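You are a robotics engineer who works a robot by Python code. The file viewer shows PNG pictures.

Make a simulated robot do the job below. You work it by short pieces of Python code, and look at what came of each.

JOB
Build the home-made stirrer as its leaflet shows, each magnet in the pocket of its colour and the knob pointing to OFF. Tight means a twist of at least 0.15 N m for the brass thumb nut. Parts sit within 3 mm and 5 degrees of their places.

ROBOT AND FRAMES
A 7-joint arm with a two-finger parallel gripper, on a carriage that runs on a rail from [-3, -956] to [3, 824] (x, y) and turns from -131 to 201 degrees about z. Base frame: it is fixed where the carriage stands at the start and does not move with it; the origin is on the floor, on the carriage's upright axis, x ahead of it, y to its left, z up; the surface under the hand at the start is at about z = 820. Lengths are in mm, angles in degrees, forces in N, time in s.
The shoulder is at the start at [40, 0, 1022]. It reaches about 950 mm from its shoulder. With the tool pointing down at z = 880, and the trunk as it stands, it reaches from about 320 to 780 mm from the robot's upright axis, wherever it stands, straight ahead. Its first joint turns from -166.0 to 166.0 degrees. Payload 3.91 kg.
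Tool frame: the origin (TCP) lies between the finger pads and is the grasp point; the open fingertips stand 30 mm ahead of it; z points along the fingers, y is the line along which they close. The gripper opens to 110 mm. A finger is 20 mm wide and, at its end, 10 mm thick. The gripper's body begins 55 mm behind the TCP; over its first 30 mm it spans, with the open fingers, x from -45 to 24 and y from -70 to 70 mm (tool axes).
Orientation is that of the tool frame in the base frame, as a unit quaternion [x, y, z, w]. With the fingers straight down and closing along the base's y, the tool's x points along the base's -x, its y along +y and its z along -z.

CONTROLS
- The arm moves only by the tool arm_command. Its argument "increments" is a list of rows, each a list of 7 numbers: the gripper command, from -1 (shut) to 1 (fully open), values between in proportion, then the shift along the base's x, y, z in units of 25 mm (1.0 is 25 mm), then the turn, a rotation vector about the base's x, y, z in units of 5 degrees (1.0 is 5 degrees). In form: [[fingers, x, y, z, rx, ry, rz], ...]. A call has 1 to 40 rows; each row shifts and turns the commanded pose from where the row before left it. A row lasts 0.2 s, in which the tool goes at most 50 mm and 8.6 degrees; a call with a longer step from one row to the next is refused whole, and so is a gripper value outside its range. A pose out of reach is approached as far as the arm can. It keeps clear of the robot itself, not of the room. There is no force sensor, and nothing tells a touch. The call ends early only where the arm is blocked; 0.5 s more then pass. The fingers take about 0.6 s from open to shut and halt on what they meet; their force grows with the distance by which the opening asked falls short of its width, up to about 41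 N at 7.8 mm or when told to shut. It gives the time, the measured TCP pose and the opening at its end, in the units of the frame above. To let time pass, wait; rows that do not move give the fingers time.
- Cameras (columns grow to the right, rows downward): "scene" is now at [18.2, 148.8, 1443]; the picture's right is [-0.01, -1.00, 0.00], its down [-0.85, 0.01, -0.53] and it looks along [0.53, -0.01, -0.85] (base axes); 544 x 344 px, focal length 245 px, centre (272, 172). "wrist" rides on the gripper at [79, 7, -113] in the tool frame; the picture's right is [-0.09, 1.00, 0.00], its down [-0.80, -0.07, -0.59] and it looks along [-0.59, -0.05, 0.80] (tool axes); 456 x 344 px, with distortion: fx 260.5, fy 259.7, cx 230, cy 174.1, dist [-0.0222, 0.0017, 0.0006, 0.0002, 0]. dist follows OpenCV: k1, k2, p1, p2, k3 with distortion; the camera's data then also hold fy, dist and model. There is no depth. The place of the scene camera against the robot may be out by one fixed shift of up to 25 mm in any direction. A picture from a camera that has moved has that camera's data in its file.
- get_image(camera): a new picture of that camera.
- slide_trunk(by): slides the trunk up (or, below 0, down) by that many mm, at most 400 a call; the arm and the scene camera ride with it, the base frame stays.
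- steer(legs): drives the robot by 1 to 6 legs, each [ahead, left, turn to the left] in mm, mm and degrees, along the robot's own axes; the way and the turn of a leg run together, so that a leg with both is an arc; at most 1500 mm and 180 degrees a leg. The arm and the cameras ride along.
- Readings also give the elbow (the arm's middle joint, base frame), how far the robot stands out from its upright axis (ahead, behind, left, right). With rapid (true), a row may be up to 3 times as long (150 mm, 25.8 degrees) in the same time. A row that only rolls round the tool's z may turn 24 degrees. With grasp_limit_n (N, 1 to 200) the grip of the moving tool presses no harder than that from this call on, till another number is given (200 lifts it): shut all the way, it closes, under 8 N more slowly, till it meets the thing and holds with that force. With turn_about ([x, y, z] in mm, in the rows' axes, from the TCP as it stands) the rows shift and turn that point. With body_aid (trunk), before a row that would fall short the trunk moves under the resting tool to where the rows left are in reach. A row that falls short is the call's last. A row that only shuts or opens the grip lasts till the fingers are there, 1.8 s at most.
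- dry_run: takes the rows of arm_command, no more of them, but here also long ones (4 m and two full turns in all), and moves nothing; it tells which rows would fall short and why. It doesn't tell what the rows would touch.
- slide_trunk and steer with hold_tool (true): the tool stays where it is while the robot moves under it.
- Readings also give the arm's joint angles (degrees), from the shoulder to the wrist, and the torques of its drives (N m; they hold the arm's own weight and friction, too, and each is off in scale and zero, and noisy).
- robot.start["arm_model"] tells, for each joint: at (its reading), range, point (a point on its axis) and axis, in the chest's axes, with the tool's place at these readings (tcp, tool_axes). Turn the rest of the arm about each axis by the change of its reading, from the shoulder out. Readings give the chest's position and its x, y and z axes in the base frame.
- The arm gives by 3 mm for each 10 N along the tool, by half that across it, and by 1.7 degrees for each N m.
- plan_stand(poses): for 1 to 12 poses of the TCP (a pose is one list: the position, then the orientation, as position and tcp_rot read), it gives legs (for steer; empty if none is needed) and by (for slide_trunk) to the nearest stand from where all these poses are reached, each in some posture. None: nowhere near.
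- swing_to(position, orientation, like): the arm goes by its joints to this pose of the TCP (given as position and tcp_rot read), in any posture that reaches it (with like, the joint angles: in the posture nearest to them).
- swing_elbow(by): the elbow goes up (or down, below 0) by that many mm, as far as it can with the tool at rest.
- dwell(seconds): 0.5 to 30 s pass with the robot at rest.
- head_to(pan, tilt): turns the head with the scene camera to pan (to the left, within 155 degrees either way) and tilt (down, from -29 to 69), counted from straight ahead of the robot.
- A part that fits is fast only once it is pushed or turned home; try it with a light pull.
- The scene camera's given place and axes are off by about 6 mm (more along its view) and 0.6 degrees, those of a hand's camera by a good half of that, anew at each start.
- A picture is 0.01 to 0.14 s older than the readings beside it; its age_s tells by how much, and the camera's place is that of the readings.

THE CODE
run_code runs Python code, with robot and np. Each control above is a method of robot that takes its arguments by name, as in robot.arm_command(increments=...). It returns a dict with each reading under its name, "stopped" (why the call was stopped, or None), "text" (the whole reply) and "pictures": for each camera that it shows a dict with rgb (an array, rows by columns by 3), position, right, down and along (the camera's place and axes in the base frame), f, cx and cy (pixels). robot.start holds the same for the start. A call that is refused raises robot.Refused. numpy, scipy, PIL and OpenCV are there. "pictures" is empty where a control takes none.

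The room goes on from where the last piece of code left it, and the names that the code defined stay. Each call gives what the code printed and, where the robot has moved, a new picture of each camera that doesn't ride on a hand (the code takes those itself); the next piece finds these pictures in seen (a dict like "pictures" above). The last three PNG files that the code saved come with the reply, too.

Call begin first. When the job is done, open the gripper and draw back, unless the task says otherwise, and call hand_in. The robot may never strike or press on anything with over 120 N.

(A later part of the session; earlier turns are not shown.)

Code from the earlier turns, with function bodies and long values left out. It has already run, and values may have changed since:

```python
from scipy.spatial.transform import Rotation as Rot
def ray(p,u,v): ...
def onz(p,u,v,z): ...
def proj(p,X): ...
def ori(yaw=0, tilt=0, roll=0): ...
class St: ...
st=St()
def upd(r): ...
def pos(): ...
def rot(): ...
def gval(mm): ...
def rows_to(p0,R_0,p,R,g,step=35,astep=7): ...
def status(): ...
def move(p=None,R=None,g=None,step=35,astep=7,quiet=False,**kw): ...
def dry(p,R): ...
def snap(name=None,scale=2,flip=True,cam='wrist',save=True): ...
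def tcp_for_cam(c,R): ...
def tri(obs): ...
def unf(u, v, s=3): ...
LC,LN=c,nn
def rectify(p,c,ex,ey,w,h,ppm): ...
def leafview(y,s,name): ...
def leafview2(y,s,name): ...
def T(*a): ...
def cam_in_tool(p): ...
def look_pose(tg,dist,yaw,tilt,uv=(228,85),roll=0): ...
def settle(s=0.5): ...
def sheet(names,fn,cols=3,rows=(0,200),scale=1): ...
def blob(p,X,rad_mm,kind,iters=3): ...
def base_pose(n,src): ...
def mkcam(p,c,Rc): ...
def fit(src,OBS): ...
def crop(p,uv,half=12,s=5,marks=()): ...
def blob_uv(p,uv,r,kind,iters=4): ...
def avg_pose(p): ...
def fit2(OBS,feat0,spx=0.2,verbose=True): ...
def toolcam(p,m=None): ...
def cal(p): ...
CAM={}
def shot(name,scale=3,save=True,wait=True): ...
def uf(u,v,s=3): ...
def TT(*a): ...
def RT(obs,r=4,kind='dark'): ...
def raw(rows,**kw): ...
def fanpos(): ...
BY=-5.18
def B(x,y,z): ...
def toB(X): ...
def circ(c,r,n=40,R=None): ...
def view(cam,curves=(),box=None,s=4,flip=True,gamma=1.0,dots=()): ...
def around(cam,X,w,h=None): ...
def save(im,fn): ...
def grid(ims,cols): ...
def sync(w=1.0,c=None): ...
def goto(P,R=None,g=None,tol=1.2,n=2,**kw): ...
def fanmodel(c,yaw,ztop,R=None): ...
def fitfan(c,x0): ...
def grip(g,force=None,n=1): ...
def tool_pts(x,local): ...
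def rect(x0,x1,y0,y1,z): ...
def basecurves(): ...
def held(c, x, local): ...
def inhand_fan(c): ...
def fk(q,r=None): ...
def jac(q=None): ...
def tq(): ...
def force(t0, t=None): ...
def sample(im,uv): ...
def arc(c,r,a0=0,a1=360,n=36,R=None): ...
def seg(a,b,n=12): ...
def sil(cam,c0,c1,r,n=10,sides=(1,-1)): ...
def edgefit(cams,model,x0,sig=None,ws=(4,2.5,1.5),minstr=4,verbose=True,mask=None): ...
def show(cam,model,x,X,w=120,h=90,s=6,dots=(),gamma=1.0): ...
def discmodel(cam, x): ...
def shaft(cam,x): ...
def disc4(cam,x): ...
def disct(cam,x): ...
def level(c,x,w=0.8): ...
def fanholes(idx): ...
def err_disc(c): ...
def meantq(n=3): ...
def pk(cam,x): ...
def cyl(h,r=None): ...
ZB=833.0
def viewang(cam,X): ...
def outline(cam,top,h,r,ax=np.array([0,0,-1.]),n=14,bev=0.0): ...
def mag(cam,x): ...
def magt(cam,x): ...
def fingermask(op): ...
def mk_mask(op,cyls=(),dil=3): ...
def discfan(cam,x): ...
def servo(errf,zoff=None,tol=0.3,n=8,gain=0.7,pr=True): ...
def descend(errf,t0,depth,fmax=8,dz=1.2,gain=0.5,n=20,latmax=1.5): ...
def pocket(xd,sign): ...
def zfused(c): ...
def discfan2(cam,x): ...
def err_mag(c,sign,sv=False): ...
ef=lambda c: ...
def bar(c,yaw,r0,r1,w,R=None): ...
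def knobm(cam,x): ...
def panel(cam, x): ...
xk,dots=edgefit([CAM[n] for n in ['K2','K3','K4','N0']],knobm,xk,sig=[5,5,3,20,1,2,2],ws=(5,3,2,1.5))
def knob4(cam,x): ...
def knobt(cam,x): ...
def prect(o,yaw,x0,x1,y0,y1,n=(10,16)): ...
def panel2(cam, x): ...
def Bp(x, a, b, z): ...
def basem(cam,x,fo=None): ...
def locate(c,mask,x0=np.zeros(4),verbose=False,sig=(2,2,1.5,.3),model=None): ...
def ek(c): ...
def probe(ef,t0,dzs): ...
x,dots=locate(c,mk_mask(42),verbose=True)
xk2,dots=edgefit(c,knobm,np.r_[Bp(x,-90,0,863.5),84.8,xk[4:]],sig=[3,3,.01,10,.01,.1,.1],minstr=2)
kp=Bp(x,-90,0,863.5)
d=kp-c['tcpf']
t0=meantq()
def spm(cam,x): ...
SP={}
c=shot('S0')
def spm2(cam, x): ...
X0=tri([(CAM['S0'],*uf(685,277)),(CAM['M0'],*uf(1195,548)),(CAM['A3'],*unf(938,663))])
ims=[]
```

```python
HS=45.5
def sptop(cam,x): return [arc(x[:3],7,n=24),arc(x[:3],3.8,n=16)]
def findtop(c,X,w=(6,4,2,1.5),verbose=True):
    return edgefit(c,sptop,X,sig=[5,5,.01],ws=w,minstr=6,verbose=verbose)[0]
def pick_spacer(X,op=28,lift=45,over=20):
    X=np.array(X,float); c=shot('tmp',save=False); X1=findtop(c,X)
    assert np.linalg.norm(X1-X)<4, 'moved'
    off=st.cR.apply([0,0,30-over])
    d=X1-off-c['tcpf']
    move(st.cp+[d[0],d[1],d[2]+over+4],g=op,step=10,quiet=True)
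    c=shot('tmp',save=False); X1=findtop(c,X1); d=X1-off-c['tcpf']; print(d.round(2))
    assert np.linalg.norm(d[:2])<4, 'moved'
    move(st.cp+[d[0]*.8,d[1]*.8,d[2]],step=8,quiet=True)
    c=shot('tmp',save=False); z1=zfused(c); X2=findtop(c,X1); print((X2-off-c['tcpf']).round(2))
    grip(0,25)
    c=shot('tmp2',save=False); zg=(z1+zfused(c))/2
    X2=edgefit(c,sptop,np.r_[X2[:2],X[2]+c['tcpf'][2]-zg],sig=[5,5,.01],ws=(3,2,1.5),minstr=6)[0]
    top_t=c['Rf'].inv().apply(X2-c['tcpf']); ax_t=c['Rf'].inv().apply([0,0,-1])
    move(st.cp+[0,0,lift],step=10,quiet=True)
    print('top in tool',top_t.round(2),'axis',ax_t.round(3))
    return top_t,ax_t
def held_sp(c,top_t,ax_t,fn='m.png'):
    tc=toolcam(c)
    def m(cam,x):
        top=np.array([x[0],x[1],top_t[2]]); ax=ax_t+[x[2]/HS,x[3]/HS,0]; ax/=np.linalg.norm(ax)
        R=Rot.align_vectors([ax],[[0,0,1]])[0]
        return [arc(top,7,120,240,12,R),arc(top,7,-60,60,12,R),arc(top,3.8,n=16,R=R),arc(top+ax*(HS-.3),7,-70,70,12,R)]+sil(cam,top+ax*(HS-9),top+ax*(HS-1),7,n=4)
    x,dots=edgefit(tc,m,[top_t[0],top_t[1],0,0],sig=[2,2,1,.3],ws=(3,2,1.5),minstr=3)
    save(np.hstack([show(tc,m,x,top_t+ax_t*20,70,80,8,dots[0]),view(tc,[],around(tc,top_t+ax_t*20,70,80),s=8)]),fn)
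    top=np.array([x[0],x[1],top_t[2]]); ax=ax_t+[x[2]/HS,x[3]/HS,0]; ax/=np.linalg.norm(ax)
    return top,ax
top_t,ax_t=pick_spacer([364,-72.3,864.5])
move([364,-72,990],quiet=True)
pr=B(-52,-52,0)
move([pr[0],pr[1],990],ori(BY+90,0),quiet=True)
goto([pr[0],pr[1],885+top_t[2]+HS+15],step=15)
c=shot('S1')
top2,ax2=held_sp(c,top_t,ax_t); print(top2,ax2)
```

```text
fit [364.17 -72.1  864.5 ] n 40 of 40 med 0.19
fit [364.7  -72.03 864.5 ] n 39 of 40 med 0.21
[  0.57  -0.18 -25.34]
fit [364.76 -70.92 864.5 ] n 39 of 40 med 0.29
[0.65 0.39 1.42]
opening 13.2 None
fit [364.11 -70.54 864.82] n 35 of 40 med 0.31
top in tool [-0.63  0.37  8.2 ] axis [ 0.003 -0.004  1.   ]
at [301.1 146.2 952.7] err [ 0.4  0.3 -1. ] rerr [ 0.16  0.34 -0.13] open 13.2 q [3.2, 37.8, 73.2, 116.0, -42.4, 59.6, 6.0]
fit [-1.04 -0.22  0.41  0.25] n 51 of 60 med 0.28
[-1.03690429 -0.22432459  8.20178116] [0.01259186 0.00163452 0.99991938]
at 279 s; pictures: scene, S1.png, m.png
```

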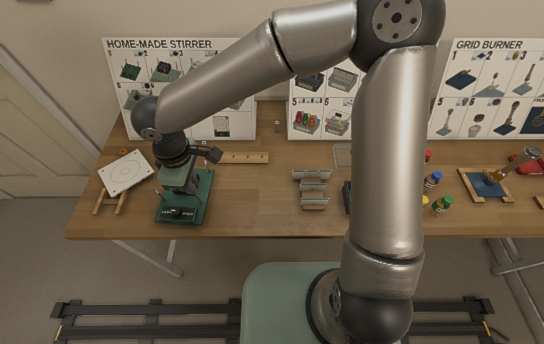

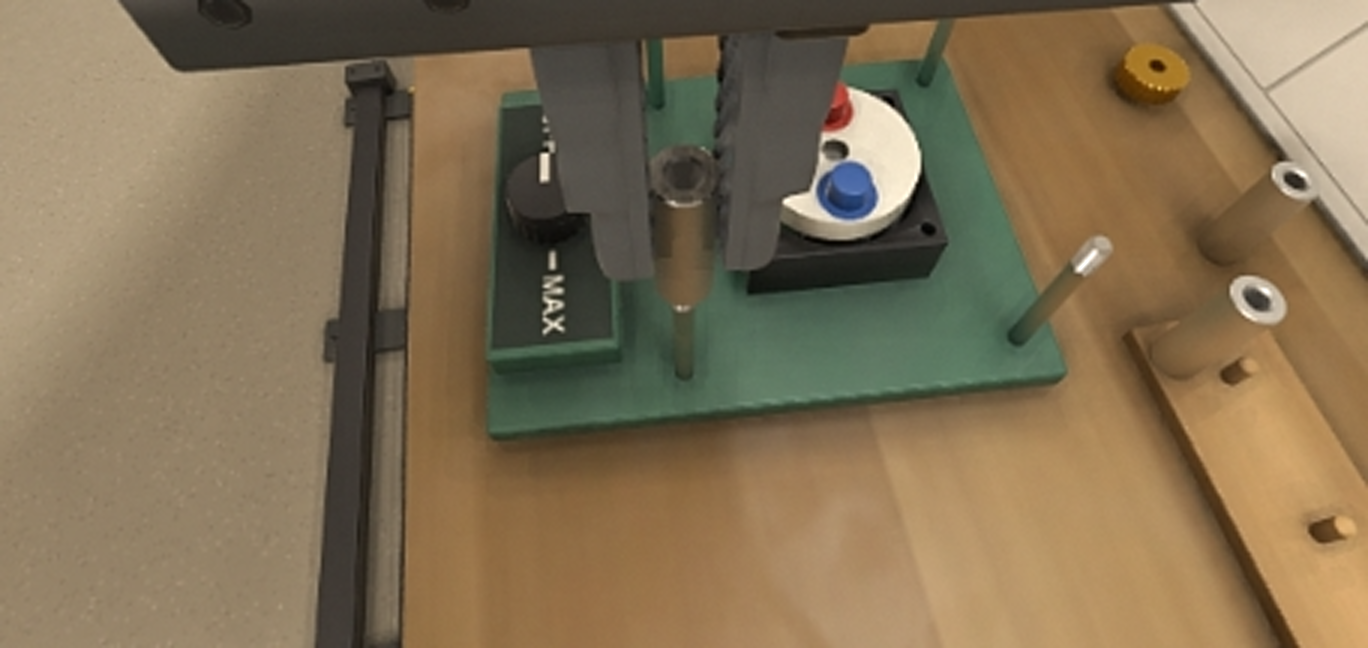

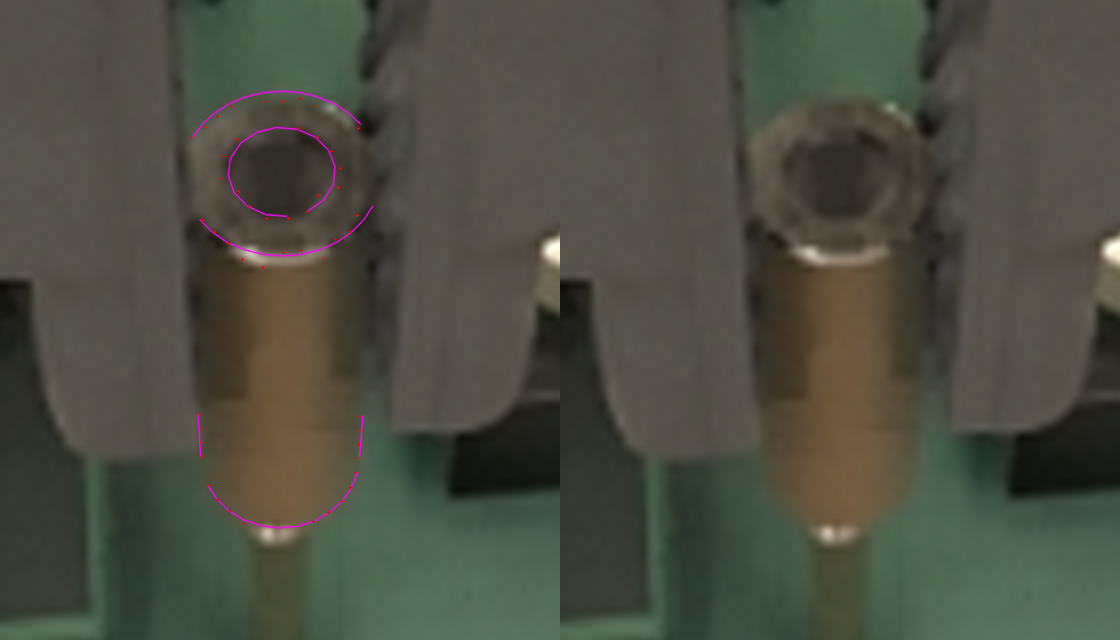

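```python
RODS={'FL':(-52,52,895),'FR':(-52,-52,884.5),'BL':(52,52,884.5),'BR':(52,-52,895)}
DONE=set()
def basem2(cam,x):
    m=basem(cam,x)
    for k,(a,b,zt) in RODS.items():
        r=7 if k in DONE else 3; top=876 if k in DONE else 880
        m+=sil(cam,Bp(x,a,b,ZB+4),Bp(x,a,b,top),r,n=8)
        v=viewang(cam,Bp(x,a,b,ZB)); m.append(arc(Bp(x,a,b,ZB),r,v-60,v+60,5))
    return m
def place_spacer(k,bot,ax=np.array([0,0,1.]),op=14,maskc=None):
    a,b,zt=RODS[k]
    mask=maskc or mk_mask(op,[(bot,7,bot[2]-HS,bot[2])])
    def es(c):
        x,_=locate(c,mask,model=basem2); return Bp(x,a,b,zt)-(c['tcpf']+c['Rf'].apply(bot))
    c=cal(snap(save=False)); e=es(c); print(e.round(2))
    move(st.cp+[e[0],e[1],e[2]+5],quiet=True,step=3)
    servo(es,4,tol=0.5,n=4); t0=meantq()
    e,F=descend(es,t0,5,fmax=6,dz=1.4)
    return es,t0,e,F,mask
def slide_spacer(k,es,t0):
    full=RODS[k][2]-ZB
    for i in range(25):
        c=cal(snap(save=False)); e=es(c); F=force(t0); print('e',e.round(2),'F',F[:3].round(1))
        if F[2]>6 or np.linalg.norm(F[:2])>12: break
        dz=6 if e[2]<full-9 else 1.6
        move(st.cp+[np.clip(F[0]*.05,-.4,.4),np.clip(F[1]*.05,-.4,.4),-dz],quiet=True,step=3)
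    print('depth',e[2].round(1),'of',full)
    return e[2]>full-2
bot=np.array([-0.46,-0.1,53.7])
es,t0,e,F,mask=place_spacer('FR',bot)
if e[2]>4 and F[2]<6: ok=slide_spacer('FR',es,t0)
c=shot('S2',save=False); x,dots=locate(c,mask,model=basem2,verbose=True)
save(view(c,[a for a,b in basem2(c,x)],s=3,dots=dots[0]),'S2.png')
```

```text
[  0.03  -0.04 -14.28]
servo [-1.07  0.64 -4.37]
servo [-1.27  0.45 -3.45]
servo [-0.41  0.49 -3.3 ]
servo [ 0.61 -0.47 -4.22]
z 944.9 e [-0.21 -0.59 -5.8 ] F [ 0.  -0.1  0.1]
z 943.5 e [ 0.02  0.08 -4.16] F [-0.6 -1.   0.4]
z 942.1 e [-0.07 -0.07 -4.1 ] F [-0.3 -0.1 -0.1]
z 940.7 e [-0.22  0.96 -2.12] F [ 0.1 -0.5  1.2]
z 939.3 e [ 0.74 -0.4  -0.57] F [-0.1 -0.6  0.3]
z 937.9 e [-0.22 -0.54  0.43] F [-0.2 -0.7  0.5]
z 936.5 e [-0.32 -0.33  2.26] F [-0.   1.2 -0.4]
z 935.1 e [-0.35 -0.18  3.81] F [0.5 0.1 0.8]
z 933.7 e [-0.37 -0.21  4.79] F [ 0.  -0.2  0.8]
z 932.3 e [-0.33 -0.35  7.21] F [0.7 0.4 0.6]
e [-0.35 -0.37  7.24] F [0.7 0.4 0.6]
e [-0.06 -0.3  13.34] F [ 0.6  0.5 -0.2]
e [-0.16 -0.15 19.7 ] F [0.4 1.1 0.2]
e [ 0.51 -0.3  25.37] F [ 1.2  0.8 -1. ]
e [ 0.08 -0.18 31.33] F [ 0.2  3.2 -1.2]
e [-0.24 -0.47 36.19] F [-1.1  2.2 -0. ]
e [-0.05 -0.26 41.29] F [-0.4  3.4  0.3]
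e [-0.17 -0.2  48.74] F [ 1.4  2.1 -1.3]
e [-0.12 -0.25 49.83] F [ 1.5  1.7 -1.1]
e [ 1.000e-02 -1.070e+00  5.168e+01] F [ 1.2  1.3 -0.8]
e [ 0.   -1.16 51.85] F [1.3 0.3 4.7]
e [ 1.000e-02 -1.190e+00  5.187e+01] F [ 1.  -0.3 10.1]
depth 51.9 of 51.5
fit [-0.23  0.46  0.33  0.26] n 55 of 276 med 0.17
at 296 s; pictures: scene, S2.png
```

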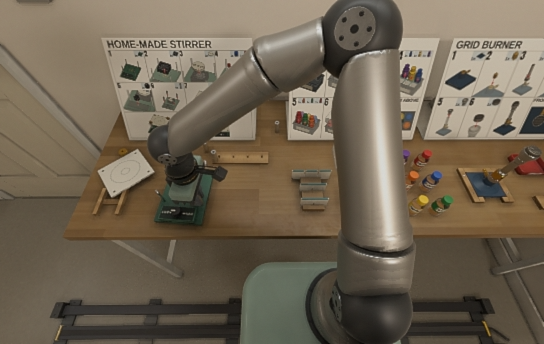

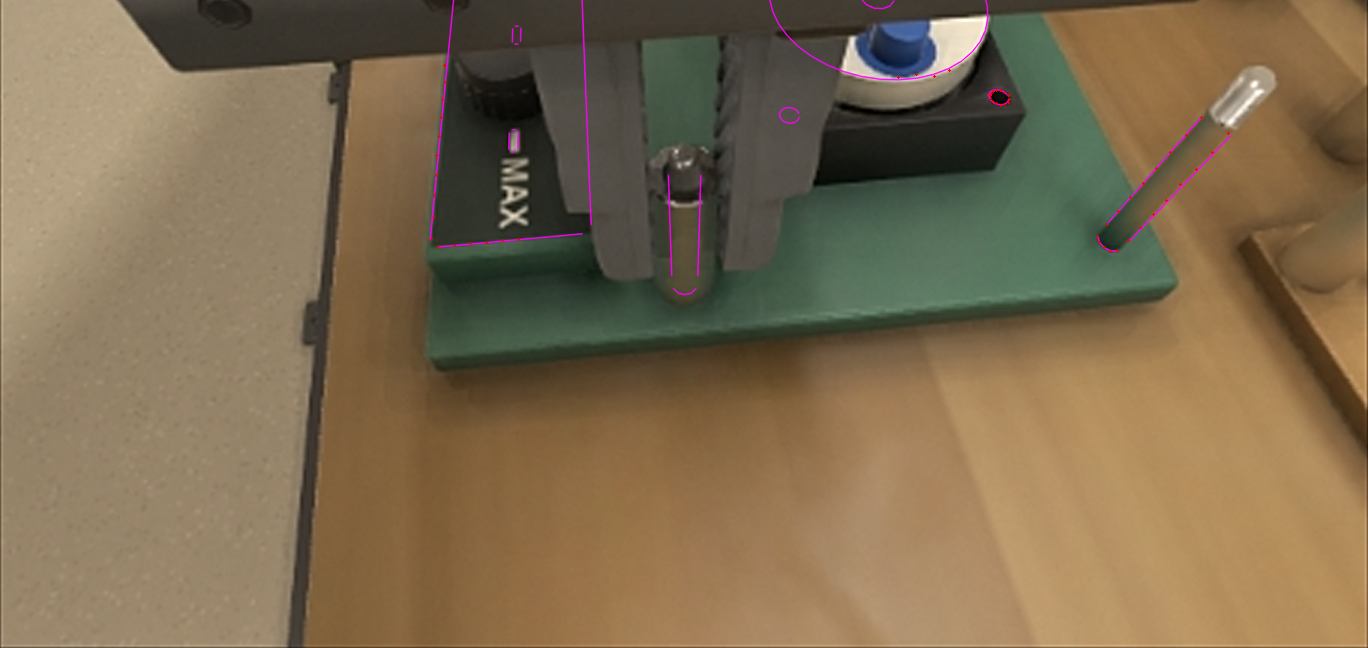

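```python
def release_sp(k,up=3):
    move(st.cp+[0,0,up],quiet=True); grip(27); move(st.cp+[0,0,55],quiet=True,step=12); DONE.add(k)
release_sp('FR')
shot('S3')
move([420,130,960],ori(0,0),g=34,quiet=True)
goto([452,122.7,922],step=15); shot('S4')
top_t,ax_t=pick_spacer([452,122.7,872.7])
move(st.cp+[0,0,50],quiet=True)
pr=B(52,-52,0)
move([pr[0],pr[1],980],ori(BY+90,0),quiet=True)
goto([pr[0],pr[1],895+top_t[2]+HS+15],step=15)
c=shot('S5')
top2,ax2=held_sp(c,top_t,ax_t); print(top2,ax2,top2+ax2*HS)
```

```text
opening 27.1 None
at [452.6 122.7 922.3] err [0.6 0.  0.3] rerr [ 0.28 -0.42  0.17] open 33.9 q [-4.9, 38.6, 46.0, 99.9, -33.2, 55.5, 63.8]
fit [453.17 122.96 872.7 ] n 40 of 40 med 0.2
fit [454.12 122.1  872.7 ] n 38 of 40 med 0.2
[  1.03  -0.04 -25.12]
fit [453.27 122.24 872.7 ] n 35 of 40 med 0.21
[-0.43 -0.37  1.09]
opening 12.9 None
fit [453.02 122.01 872.99] n 31 of 40 med 0.45
top in tool [ 0.74 -0.67  8.62] axis [ 0.007 -0.004  1.   ]
at [404.6 135.8 964. ] err [ 0.3 -0.7 -0.1] rerr [ 0.18  0.27 -0.22] open 12.8 q [5.7, 43.4, 69.5, 103.3, -44.3, 66.1, -6.1]
fit [ 0.88 -0.59 -0.31  0.74] n 50 of 60 med 0.32
[ 0.87890928 -0.59029887  8.61593323] [-6.90287709e-05  1.24640296e-02  9.99922319e-01] [ 8.75768472e-01 -2.31855197e-02  5.41123987e+01]
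at 316 s; pictures: scene, S4.png, S5.png, m.png
```

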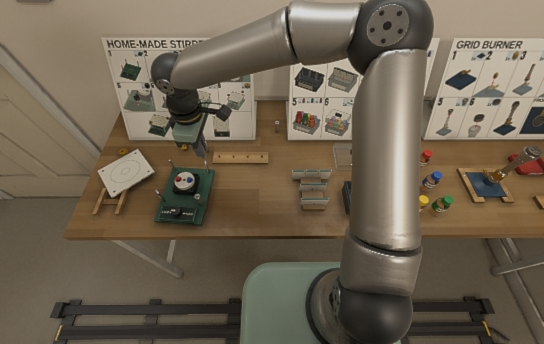

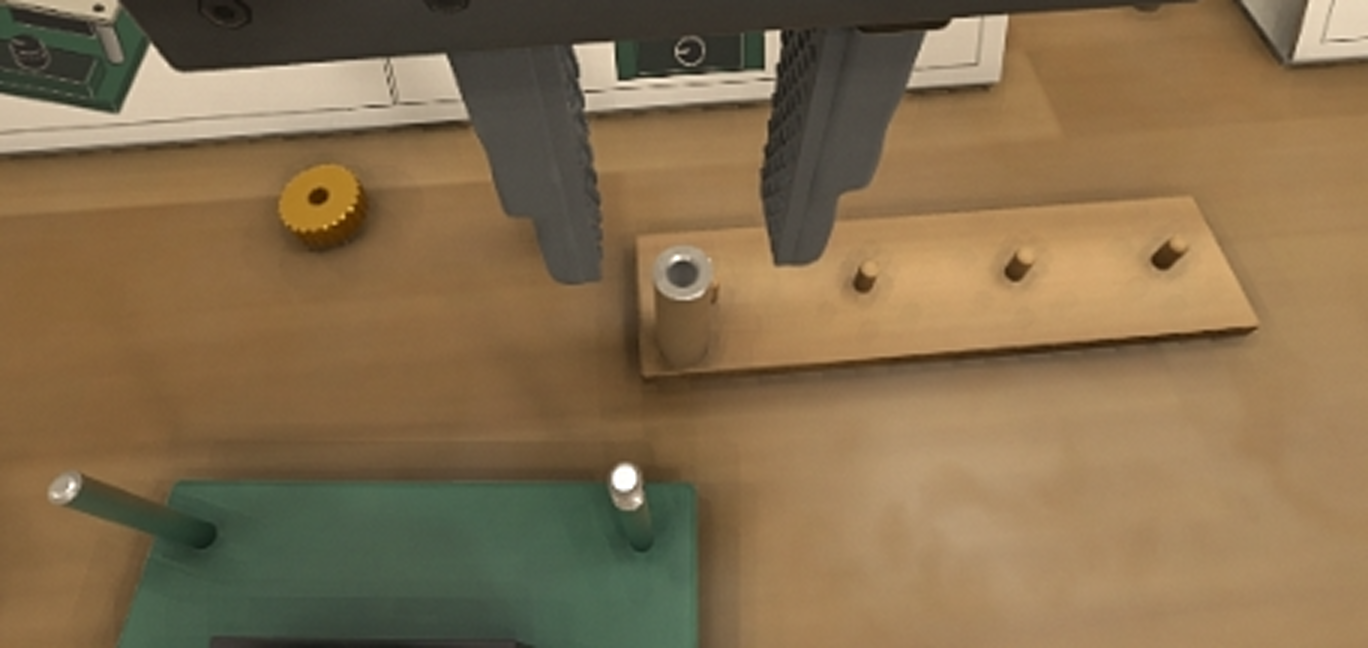

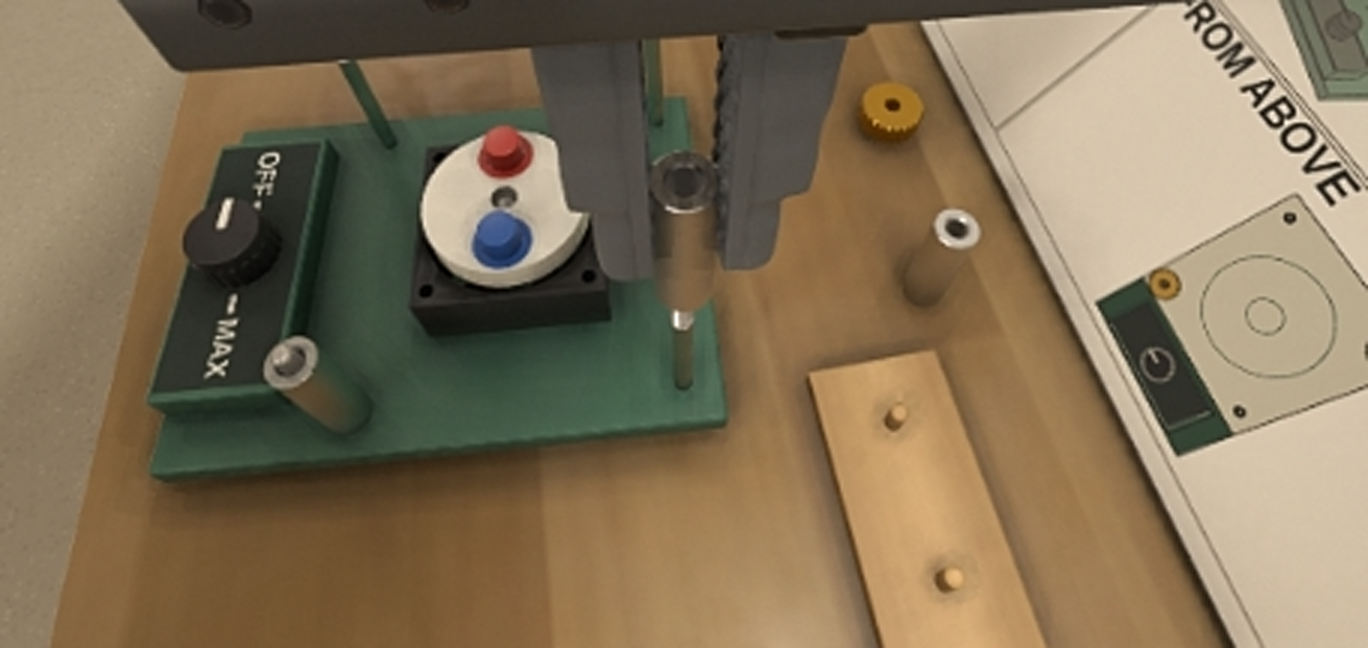

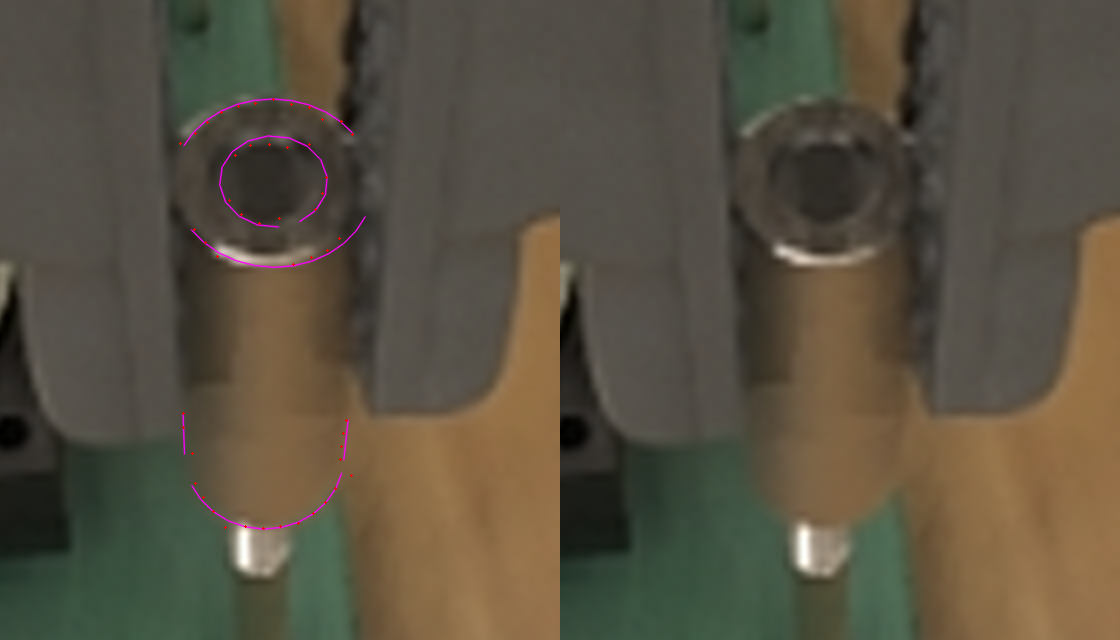

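```python
bot=np.array([0.8,-0.1,54.1])
es,t0,e,F,mask=place_spacer('BR',bot)
assert e[2]>4 and F[2]<6
ok=slide_spacer('BR',es,t0); assert ok
release_sp('BR')
move([480,150,950],ori(0,0),g=34,quiet=True)
goto([494,157.8,914],step=15); shot('S6',save=False)
top_t,ax_t=pick_spacer([494.3,157.8,864.7])
move(st.cp+[0,0,60],quiet=True)
pr=B(52,52,0)
move([pr[0],pr[1],980],ori(BY+90,0),quiet=True)
goto([pr[0],pr[1],885+top_t[2]+HS+15],step=15)
c=shot('S7')
top2,ax2=held_sp(c,top_t,ax_t); print(top2,ax2,top2+ax2*HS)
```

```text
[ -0.04   2.57 -16.13]
servo [ 0.01  0.67 -5.07]
servo [ 0.03 -0.09 -4.89]
z 952.2 e [-0.01 -0.22 -4.78] F [-0.1 -0.1 -0.1]
z 950.8 e [ 0.97 -0.4  -2.98] F [ 0.1 -0.1 -0.2]
z 949.4 e [-0.12 -0.24 -2.27] F [ 0.3 -0.5  0.9]
z 948.0 e [ 0.12 -0.25 -1.08] F [ 0.1 -0.5  1. ]
z 946.6 e [-0.05 -0.22  0.71] F [ 0.3 -0.3  1.1]
z 945.2 e [-0.09  0.61  1.09] F [ 0.7  0.5 -0.7]
z 943.8 e [-0.52  0.66  3.25] F [-0.   1.9 -0.4]
z 942.4 e [-0.31  0.89  5.2 ] F [-0.3  0.7  0.9]
e [-0.27  0.91  5.23] F [-0.3  0.7  0.9]
e [-0.49  0.74 10.74] F [-2.   0.2  3. ]
e [-0.59  0.43 17.48] F [-0.3 -0.4  1.3]
e [-0.38  0.61 23.81] F [0.9 0.4 0.4]
e [ 0.18 -0.14 29.48] F [ 0.7 -0.7  1. ]
e [-0.19  0.11 36.11] F [ 0.5  0.3 -0.6]
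e [-0.26  0.78 41.66] F [0.3 0.7 0. ]
e [-0.37  0.66 46.29] F [1.  0.3 0.2]
e [-0.57  0.99 52.59] F [ 1.2  1.1 -1.3]
e [-0.63  0.97 58.87] F [ 1.5  1.1 -0.7]
e [-0.58  0.89 59.94] F [ 2.2  1.7 -2.1]
e [-0.62  0.92 60.1 ] F [-0.8 -0.4  5.2]
e [-0.74  0.84 60.04] F [-1.5 -0.7  7.7]
depth 60.0 of 62.0
opening 26.9 None
at [492.6 157.9 913.9] err [-1.4  0.1 -0.1] rerr [0.3  0.12 0.1 ] open 33.7 q [-9.9, 46.0, 44.2, 87.6, -34.7, 60.7, 62.5]
fit [495.2  157.75 864.7 ] n 40 of 40 med 0.15
fit [495.24 158.46 864.7 ] n 39 of 40 med 0.23
[  0.24  -0.73 -23.99]
fit [496.35 158.23 864.7 ] n 35 of 40 med 0.21
[-0.05 -0.49  0.81]
opening 12.9 None
fit [496.43 159.16 864.4 ] n 32 of 40 med 0.41
top in tool [-0.04  0.4   9.44] axis [-0.001 -0.004  1.   ]
at [412.9 240.6 955. ] err [-0.8  0.5  0. ] rerr [ 0.2   0.08 -0.16] open 12.9 q [-12.7, 51.5, 62.9, 85.3, -46.9, 72.1, -3.6]
fit [-0.21 -0.2  -0.    0.21] n 55 of 60 med 0.21
[-0.21018972 -0.2044653   9.44230672] [-0.00116759  0.001002    0.99999882] [-0.26331527 -0.15887425 54.94225287]
at 352 s; pictures: scene, S7.png, m.png
```

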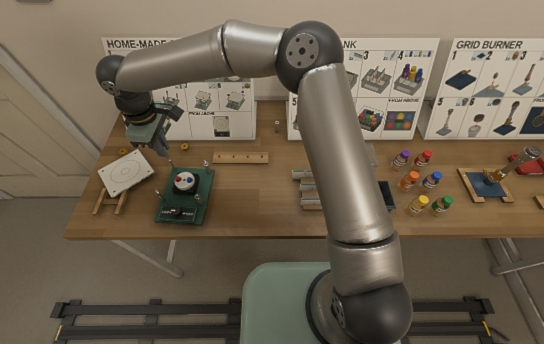

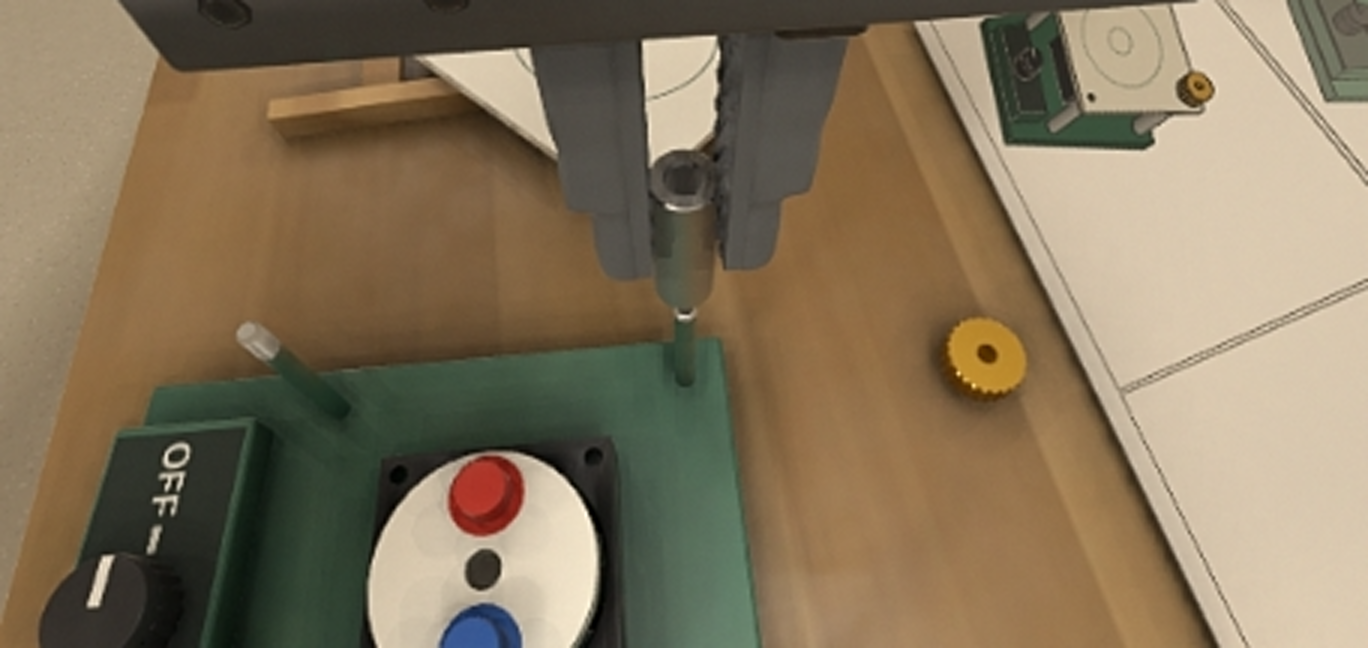

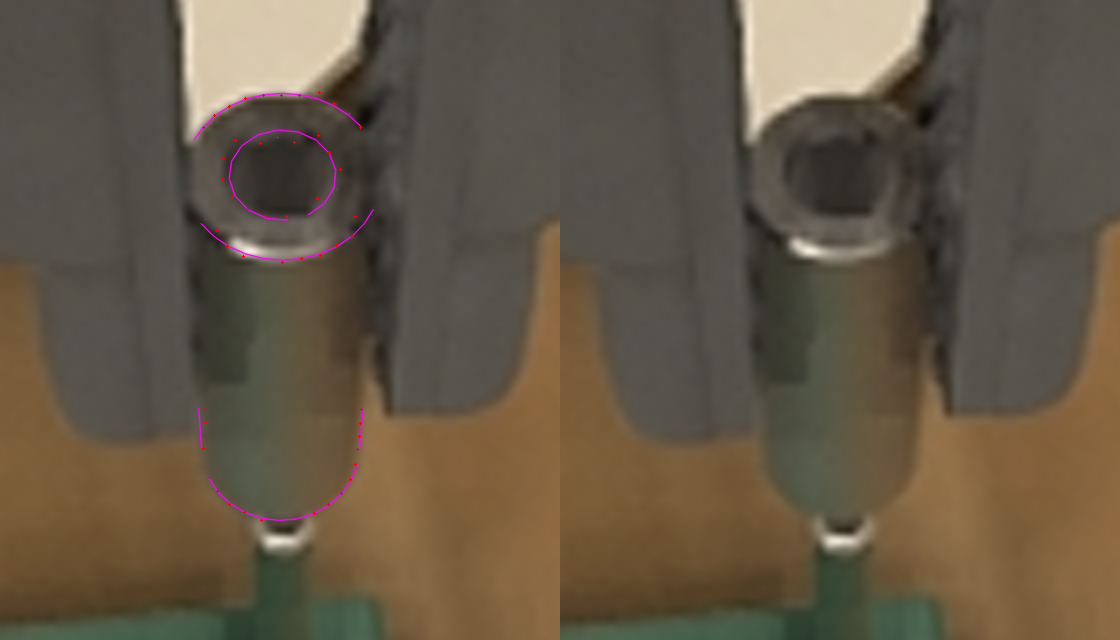

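```python
bot=np.array([-0.26,-0.15,54.9])
es,t0,e,F,mask=place_spacer('BL',bot)
assert e[2]>4 and F[2]<6
ok=slide_spacer('BL',es,t0); print(ok); assert e[2]>4
release_sp('BL')
move(st.cp+[0,0,25],quiet=True)
move([480,-50,960],ori(0,15),g=26,quiet=True)
R=ori(0,27); SP3=np.array([581.2,-71,864.5])
goto(SP3+R.apply([0,0,-75]),R,step=20)
c=shot('S8')
X1=findtop(c,SP3)
```

```text
[  0.24  -0.72 -16.34]
servo [-0.94  0.93 -4.9 ]
servo [-0.68 -0.25 -4.62]
servo [-0.14  0.27 -3.44]
z 942.5 e [ 0.14  0.21 -3.14] F [ 0.  -0.   0.2]
z 941.1 e [ 0.27 -0.97 -1.94] F [-0.2 -0.2  0. ]
z 939.7 e [-0.56 -0.31 -0.23] F [ 0.  -0.3 -0. ]
z 938.3 e [ 0.15 -0.46  0.74] F [ 0.2 -0.1 -0.2]
z 936.9 e [ 0.41 -0.09  1.03] F [ 0.6  1.3 -0.6]
z 935.5 e [ 0.3  -0.56  2.39] F [-0.3 -0.9  0.2]
z 934.1 e [0.16 0.22 4.1 ] F [ 0.1 -0.2  0.6]
z 932.7 e [0.14 0.19 5.43] F [ 0.5 -0.3  0.8]
e [0.14 0.19 5.43] F [ 0.5 -0.3  0.8]
e [-0.3   0.12 10.8 ] F [0.5 0.1 0.2]
e [-0.3   0.05 17.75] F [0.4 0.  0.1]
e [ 0.23  0.07 24.82] F [ 0.6  0.3 -0.3]
e [ 0.17  0.05 28.97] F [1.1 2.6 2.1]
e [-0.09  0.09 35.27] F [0.4 3.1 1.1]
e [-0.21 -0.   41.93] F [1.  0.3 0.5]
e [-2.600e-01 -3.000e-02  4.812e+01] F [ 1.3  0.6 -0.2]
e [-0.25 -0.05 49.7 ] F [0.8 0.3 0. ]
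e [-2.800e-01 -4.000e-02  5.139e+01] F [1.1 0.4 1. ]
e [-0.25 -0.1  51.38] F [ 0.6 -1.2  5.8]
e [-2.50e-01 -3.00e-02  5.15e+01] F [ 0.1 -2.6  7.1]
depth 51.5 of 51.5
True
opening 26.8 None
at [545.8 -70.7 933.4] err [-1.3  0.3  2. ] rerr [0.34 0.07 0.17] open 26.8 q [11.9, 24.4, 34.8, 118.5, -57.9, 24.9, 67.4]
fit [581.91 -70.86 864.5 ] n 39 of 40 med 0.22
at 376 s; pictures: scene, S8.png
```

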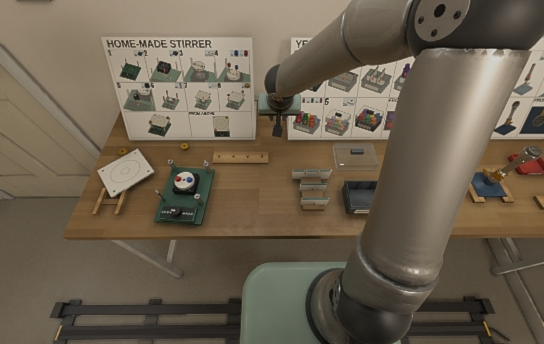

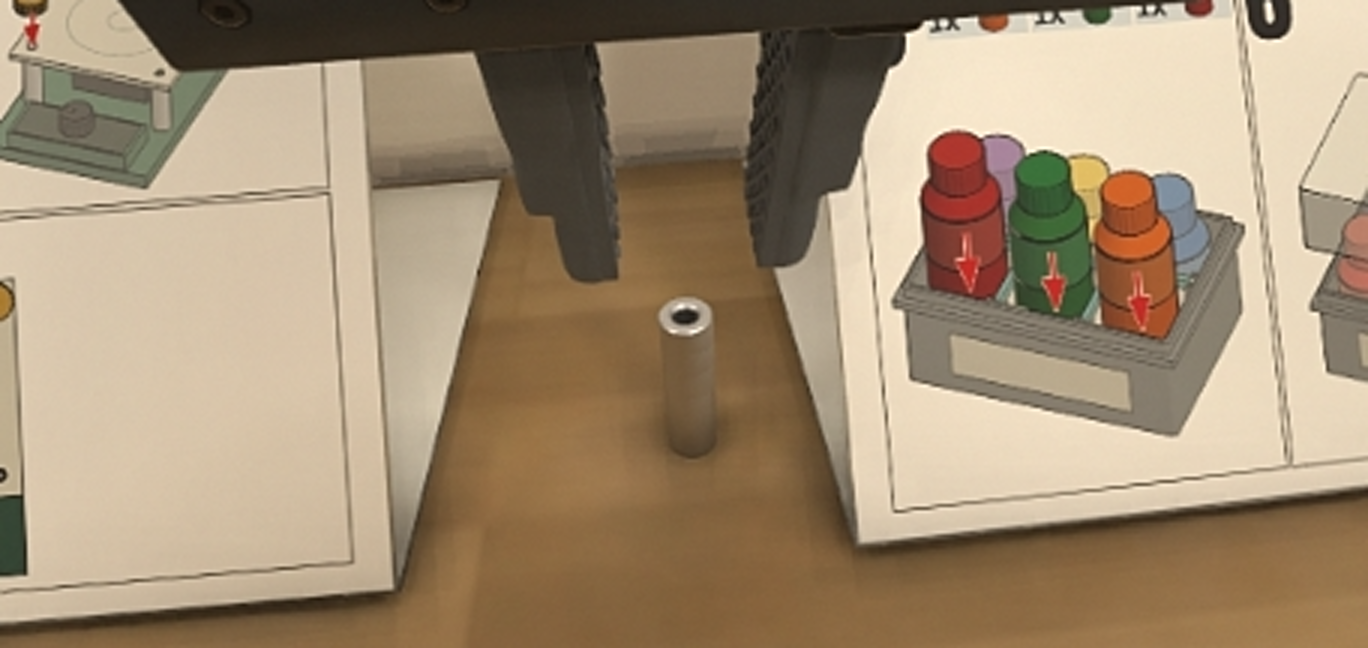

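```python
print(TT(('S8',857,546),('F0',655,288),('F1',534,260)),TT(('S8',957,141),('F0',733,56)),TT(('S8',1128,181),('F0',852,83),('F2',1156,166)))
for X in (TT(('S8',957,141),('F0',733,56))[0],TT(('S8',1128,181),('F0',852,83),('F2',1156,166))[0]): print('off plane',((X-LC)@LN).round(1))
G=X1-[0,0,9]-R.apply([0,0,20]); d=G-c['tcpf']
move(st.cp+d+R.apply([0,0,-28]),g=24,step=10,quiet=True)
c=shot('S9',save=False); X1=findtop(c,X1); G=X1-[0,0,9]-R.apply([0,0,20]); d=G-c['tcpf']; print(d, R.inv().apply(d))
assert np.linalg.norm(R.inv().apply(d)[:2])<4
t0=meantq()
move(st.cp+d,step=6,quiet=True); print(force(t0).round(1))
c=shot('S10'); X1=findtop(c,X1); print(X1-[0,0,9]-R.apply([0,0,20])-c['tcpf'])
grip(0,25); zg=zfused(cal(snap(save=False)))
move(st.cp+[-5,0,15],step=6,quiet=True)
move(st.cp+[-75,5,40],step=15,quiet=True)
c=shot('S11')
```

```text
(array([ 538.7127022 , -107.42730593,  825.61392004]), [1.15, 0.15, 1.14]) (array([ 583.4217318 , -139.51149586,  908.72107136]), [0.53, 0.53]) (array([ 577.08998458, -181.76075608,  896.59092774]), [0.92, 0.09, 0.88])
off plane 7.8
off plane 7.0
fit [581.19 -70.62 864.5 ] n 35 of 40 med 0.2
[ 10.42063593  -1.95965791 -23.275835  ] [ 1.28215336 -1.95965791 25.46979055]
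[ 2.5  0.5 -2.  -0.1  0.1 -0. ]
fit [581.89 -71.44 864.5 ] n 33 of 40 med 0.18
[ 1.46861417  0.83905394 -1.55413712]
opening 12.6 None
at 384 s; pictures: scene, S10.png, S11.png
```

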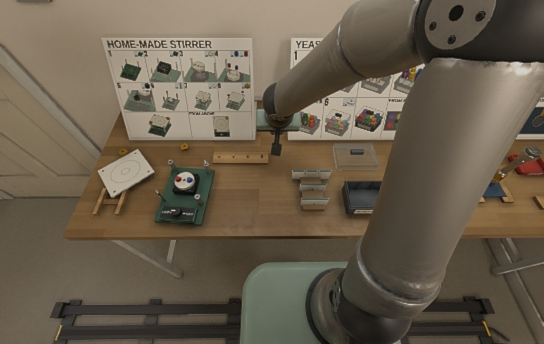

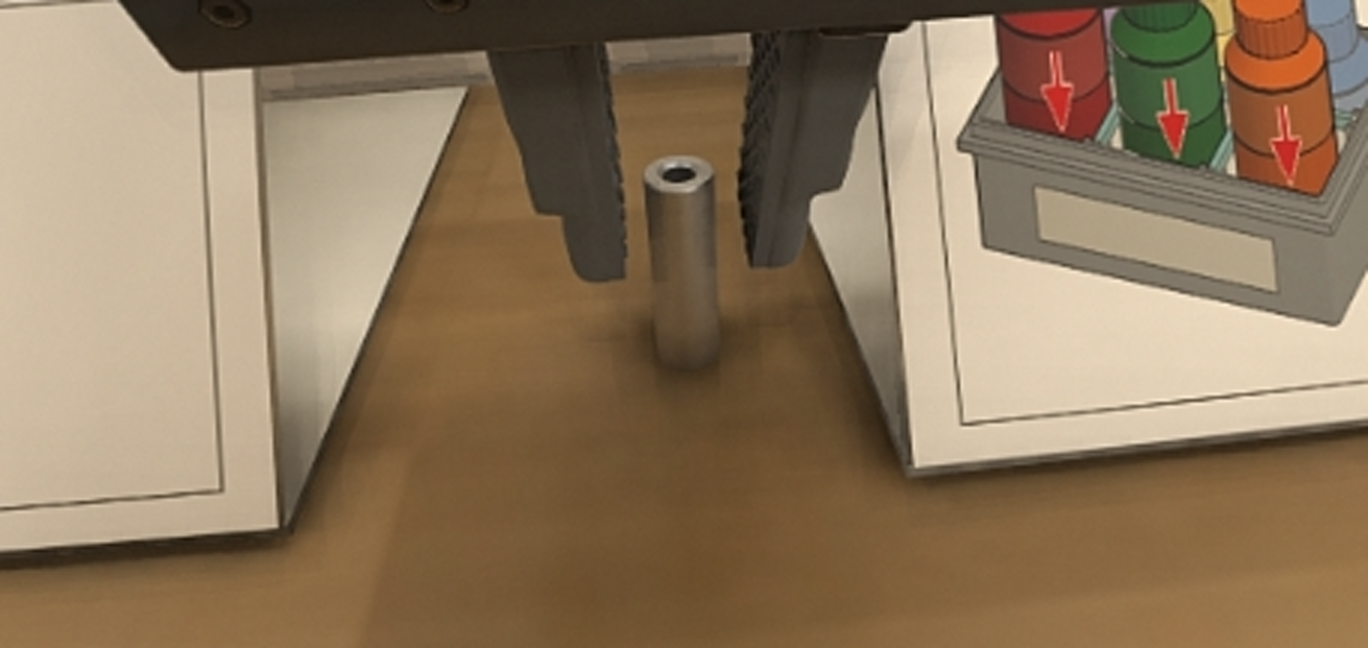

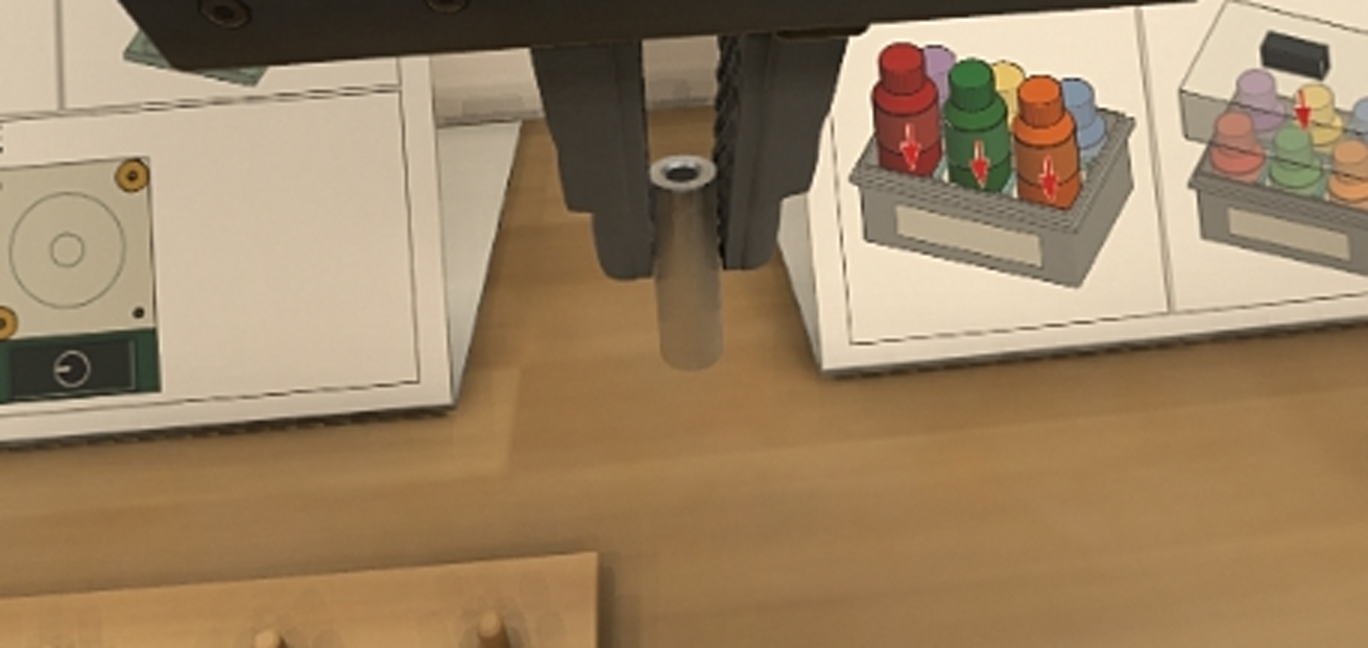

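```python
goto([480,-100,zg+8],step=10); t0=meantq()
for i in range(12):
    move(st.cp+[0,0,-1.3],quiet=True,step=1.5); F=force(t0); cc=cal(snap(save=False)); print(cc['tcpf'].round(1),F[:3].round(1))
    if F[2]>3.5 and zfused(cc)<zg+1.5: break
move(st.cp+[0,0,0.8],quiet=True)
grip(30)
c=shot('S12',save=False); X1=findtop(c,np.r_[(c['tcpf']+R.apply([0,0,20]))[:2]+[1.5,0],864.5])
move(st.cp+R.apply([0,0,-45]),step=8,quiet=True)
goto([X1[0],X1[1],915],ori(0,0),g=34,step=15); shot('S13')
top_t,ax_t=pick_spacer(X1)
move(st.cp+[-20,0,70],quiet=True)
pr=B(-52,52,0)
move([pr[0],pr[1],985],ori(BY+90,0),quiet=True)
goto([pr[0],pr[1],895+top_t[2]+HS+15],step=15)
c=shot('S14')
top2,ax2=held_sp(c,top_t,ax_t); print(top2,ax2,top2+ax2*HS)
```

```text
at [479.6 -99.7 882.5] err [-0.4  0.3 -0.6] rerr [0.36 0.16 0.09] open 12.5 q [3.4, 21.0, 21.8, 133.1, -87.1, 14.1, 98.9]
[ 480.2 -100.9  881.5] [ 0.4 -0.3  0.8]
[ 479.2 -100.2  880.4] [-1.4 -0.7  2.3]
[ 481.1 -100.   877.8] [-0.4 -0.2  0.2]
[481.3 -99.6 877.2] [ 0.6 -0.1  0.5]
[ 480.6 -100.6  875.9] [ 0.6 -0.   0.3]
[ 481.3 -100.1  874.2] [ 0.6 -0.1  0.2]
[ 480.1 -100.1  874.6] [-0.7 -0.4  4.8]
opening 30.0 None
fit [ 490.19 -100.12  864.5 ] n 31 of 40 med 0.15
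at [ 489.8 -100.1  916.3] err [-0.4  0.1  1.3] rerr [ 0.11 -0.09  0.03] open 33.9 q [25.1, 31.5, 47.5, 112.9, -30.6, 48.8, 39.1]
fit [488.27 -99.57 864.5 ] n 40 of 40 med 0.15
fit [ 488.2  -100.17  864.5 ] n 40 of 40 med 0.19
[ -1.25  -1.39 -22.47]
fit [ 488.06 -100.42  864.5 ] n 36 of 40 med 0.28
[ 0.42  1.27 -0.3 ]
opening 13.1 None
fit [ 487.91 -102.13  864.81] n 35 of 40 med 0.47
top in tool [-0.26 -0.39 10.03] axis [ 0.001 -0.002  1.   ]
at [309.7 249.2 965.7] err [-0.5 -0.3  0.2] rerr [ 0.09  0.31 -0.19] open 13.1 q [-16.0, 44.0, 64.2, 96.9, -42.4, 67.2, 6.9]
fit [-0.35  0.35 -0.12 -0.29] n 49 of 60 med 0.19
[-0.35243638  0.3499597  10.02766833] [-0.00166868 -0.00811301  0.9999657 ] [-4.28361188e-01 -1.91821824e-02  5.55261075e+01]
at 409 s; pictures: scene, S13.png, S14.png, m.png
```

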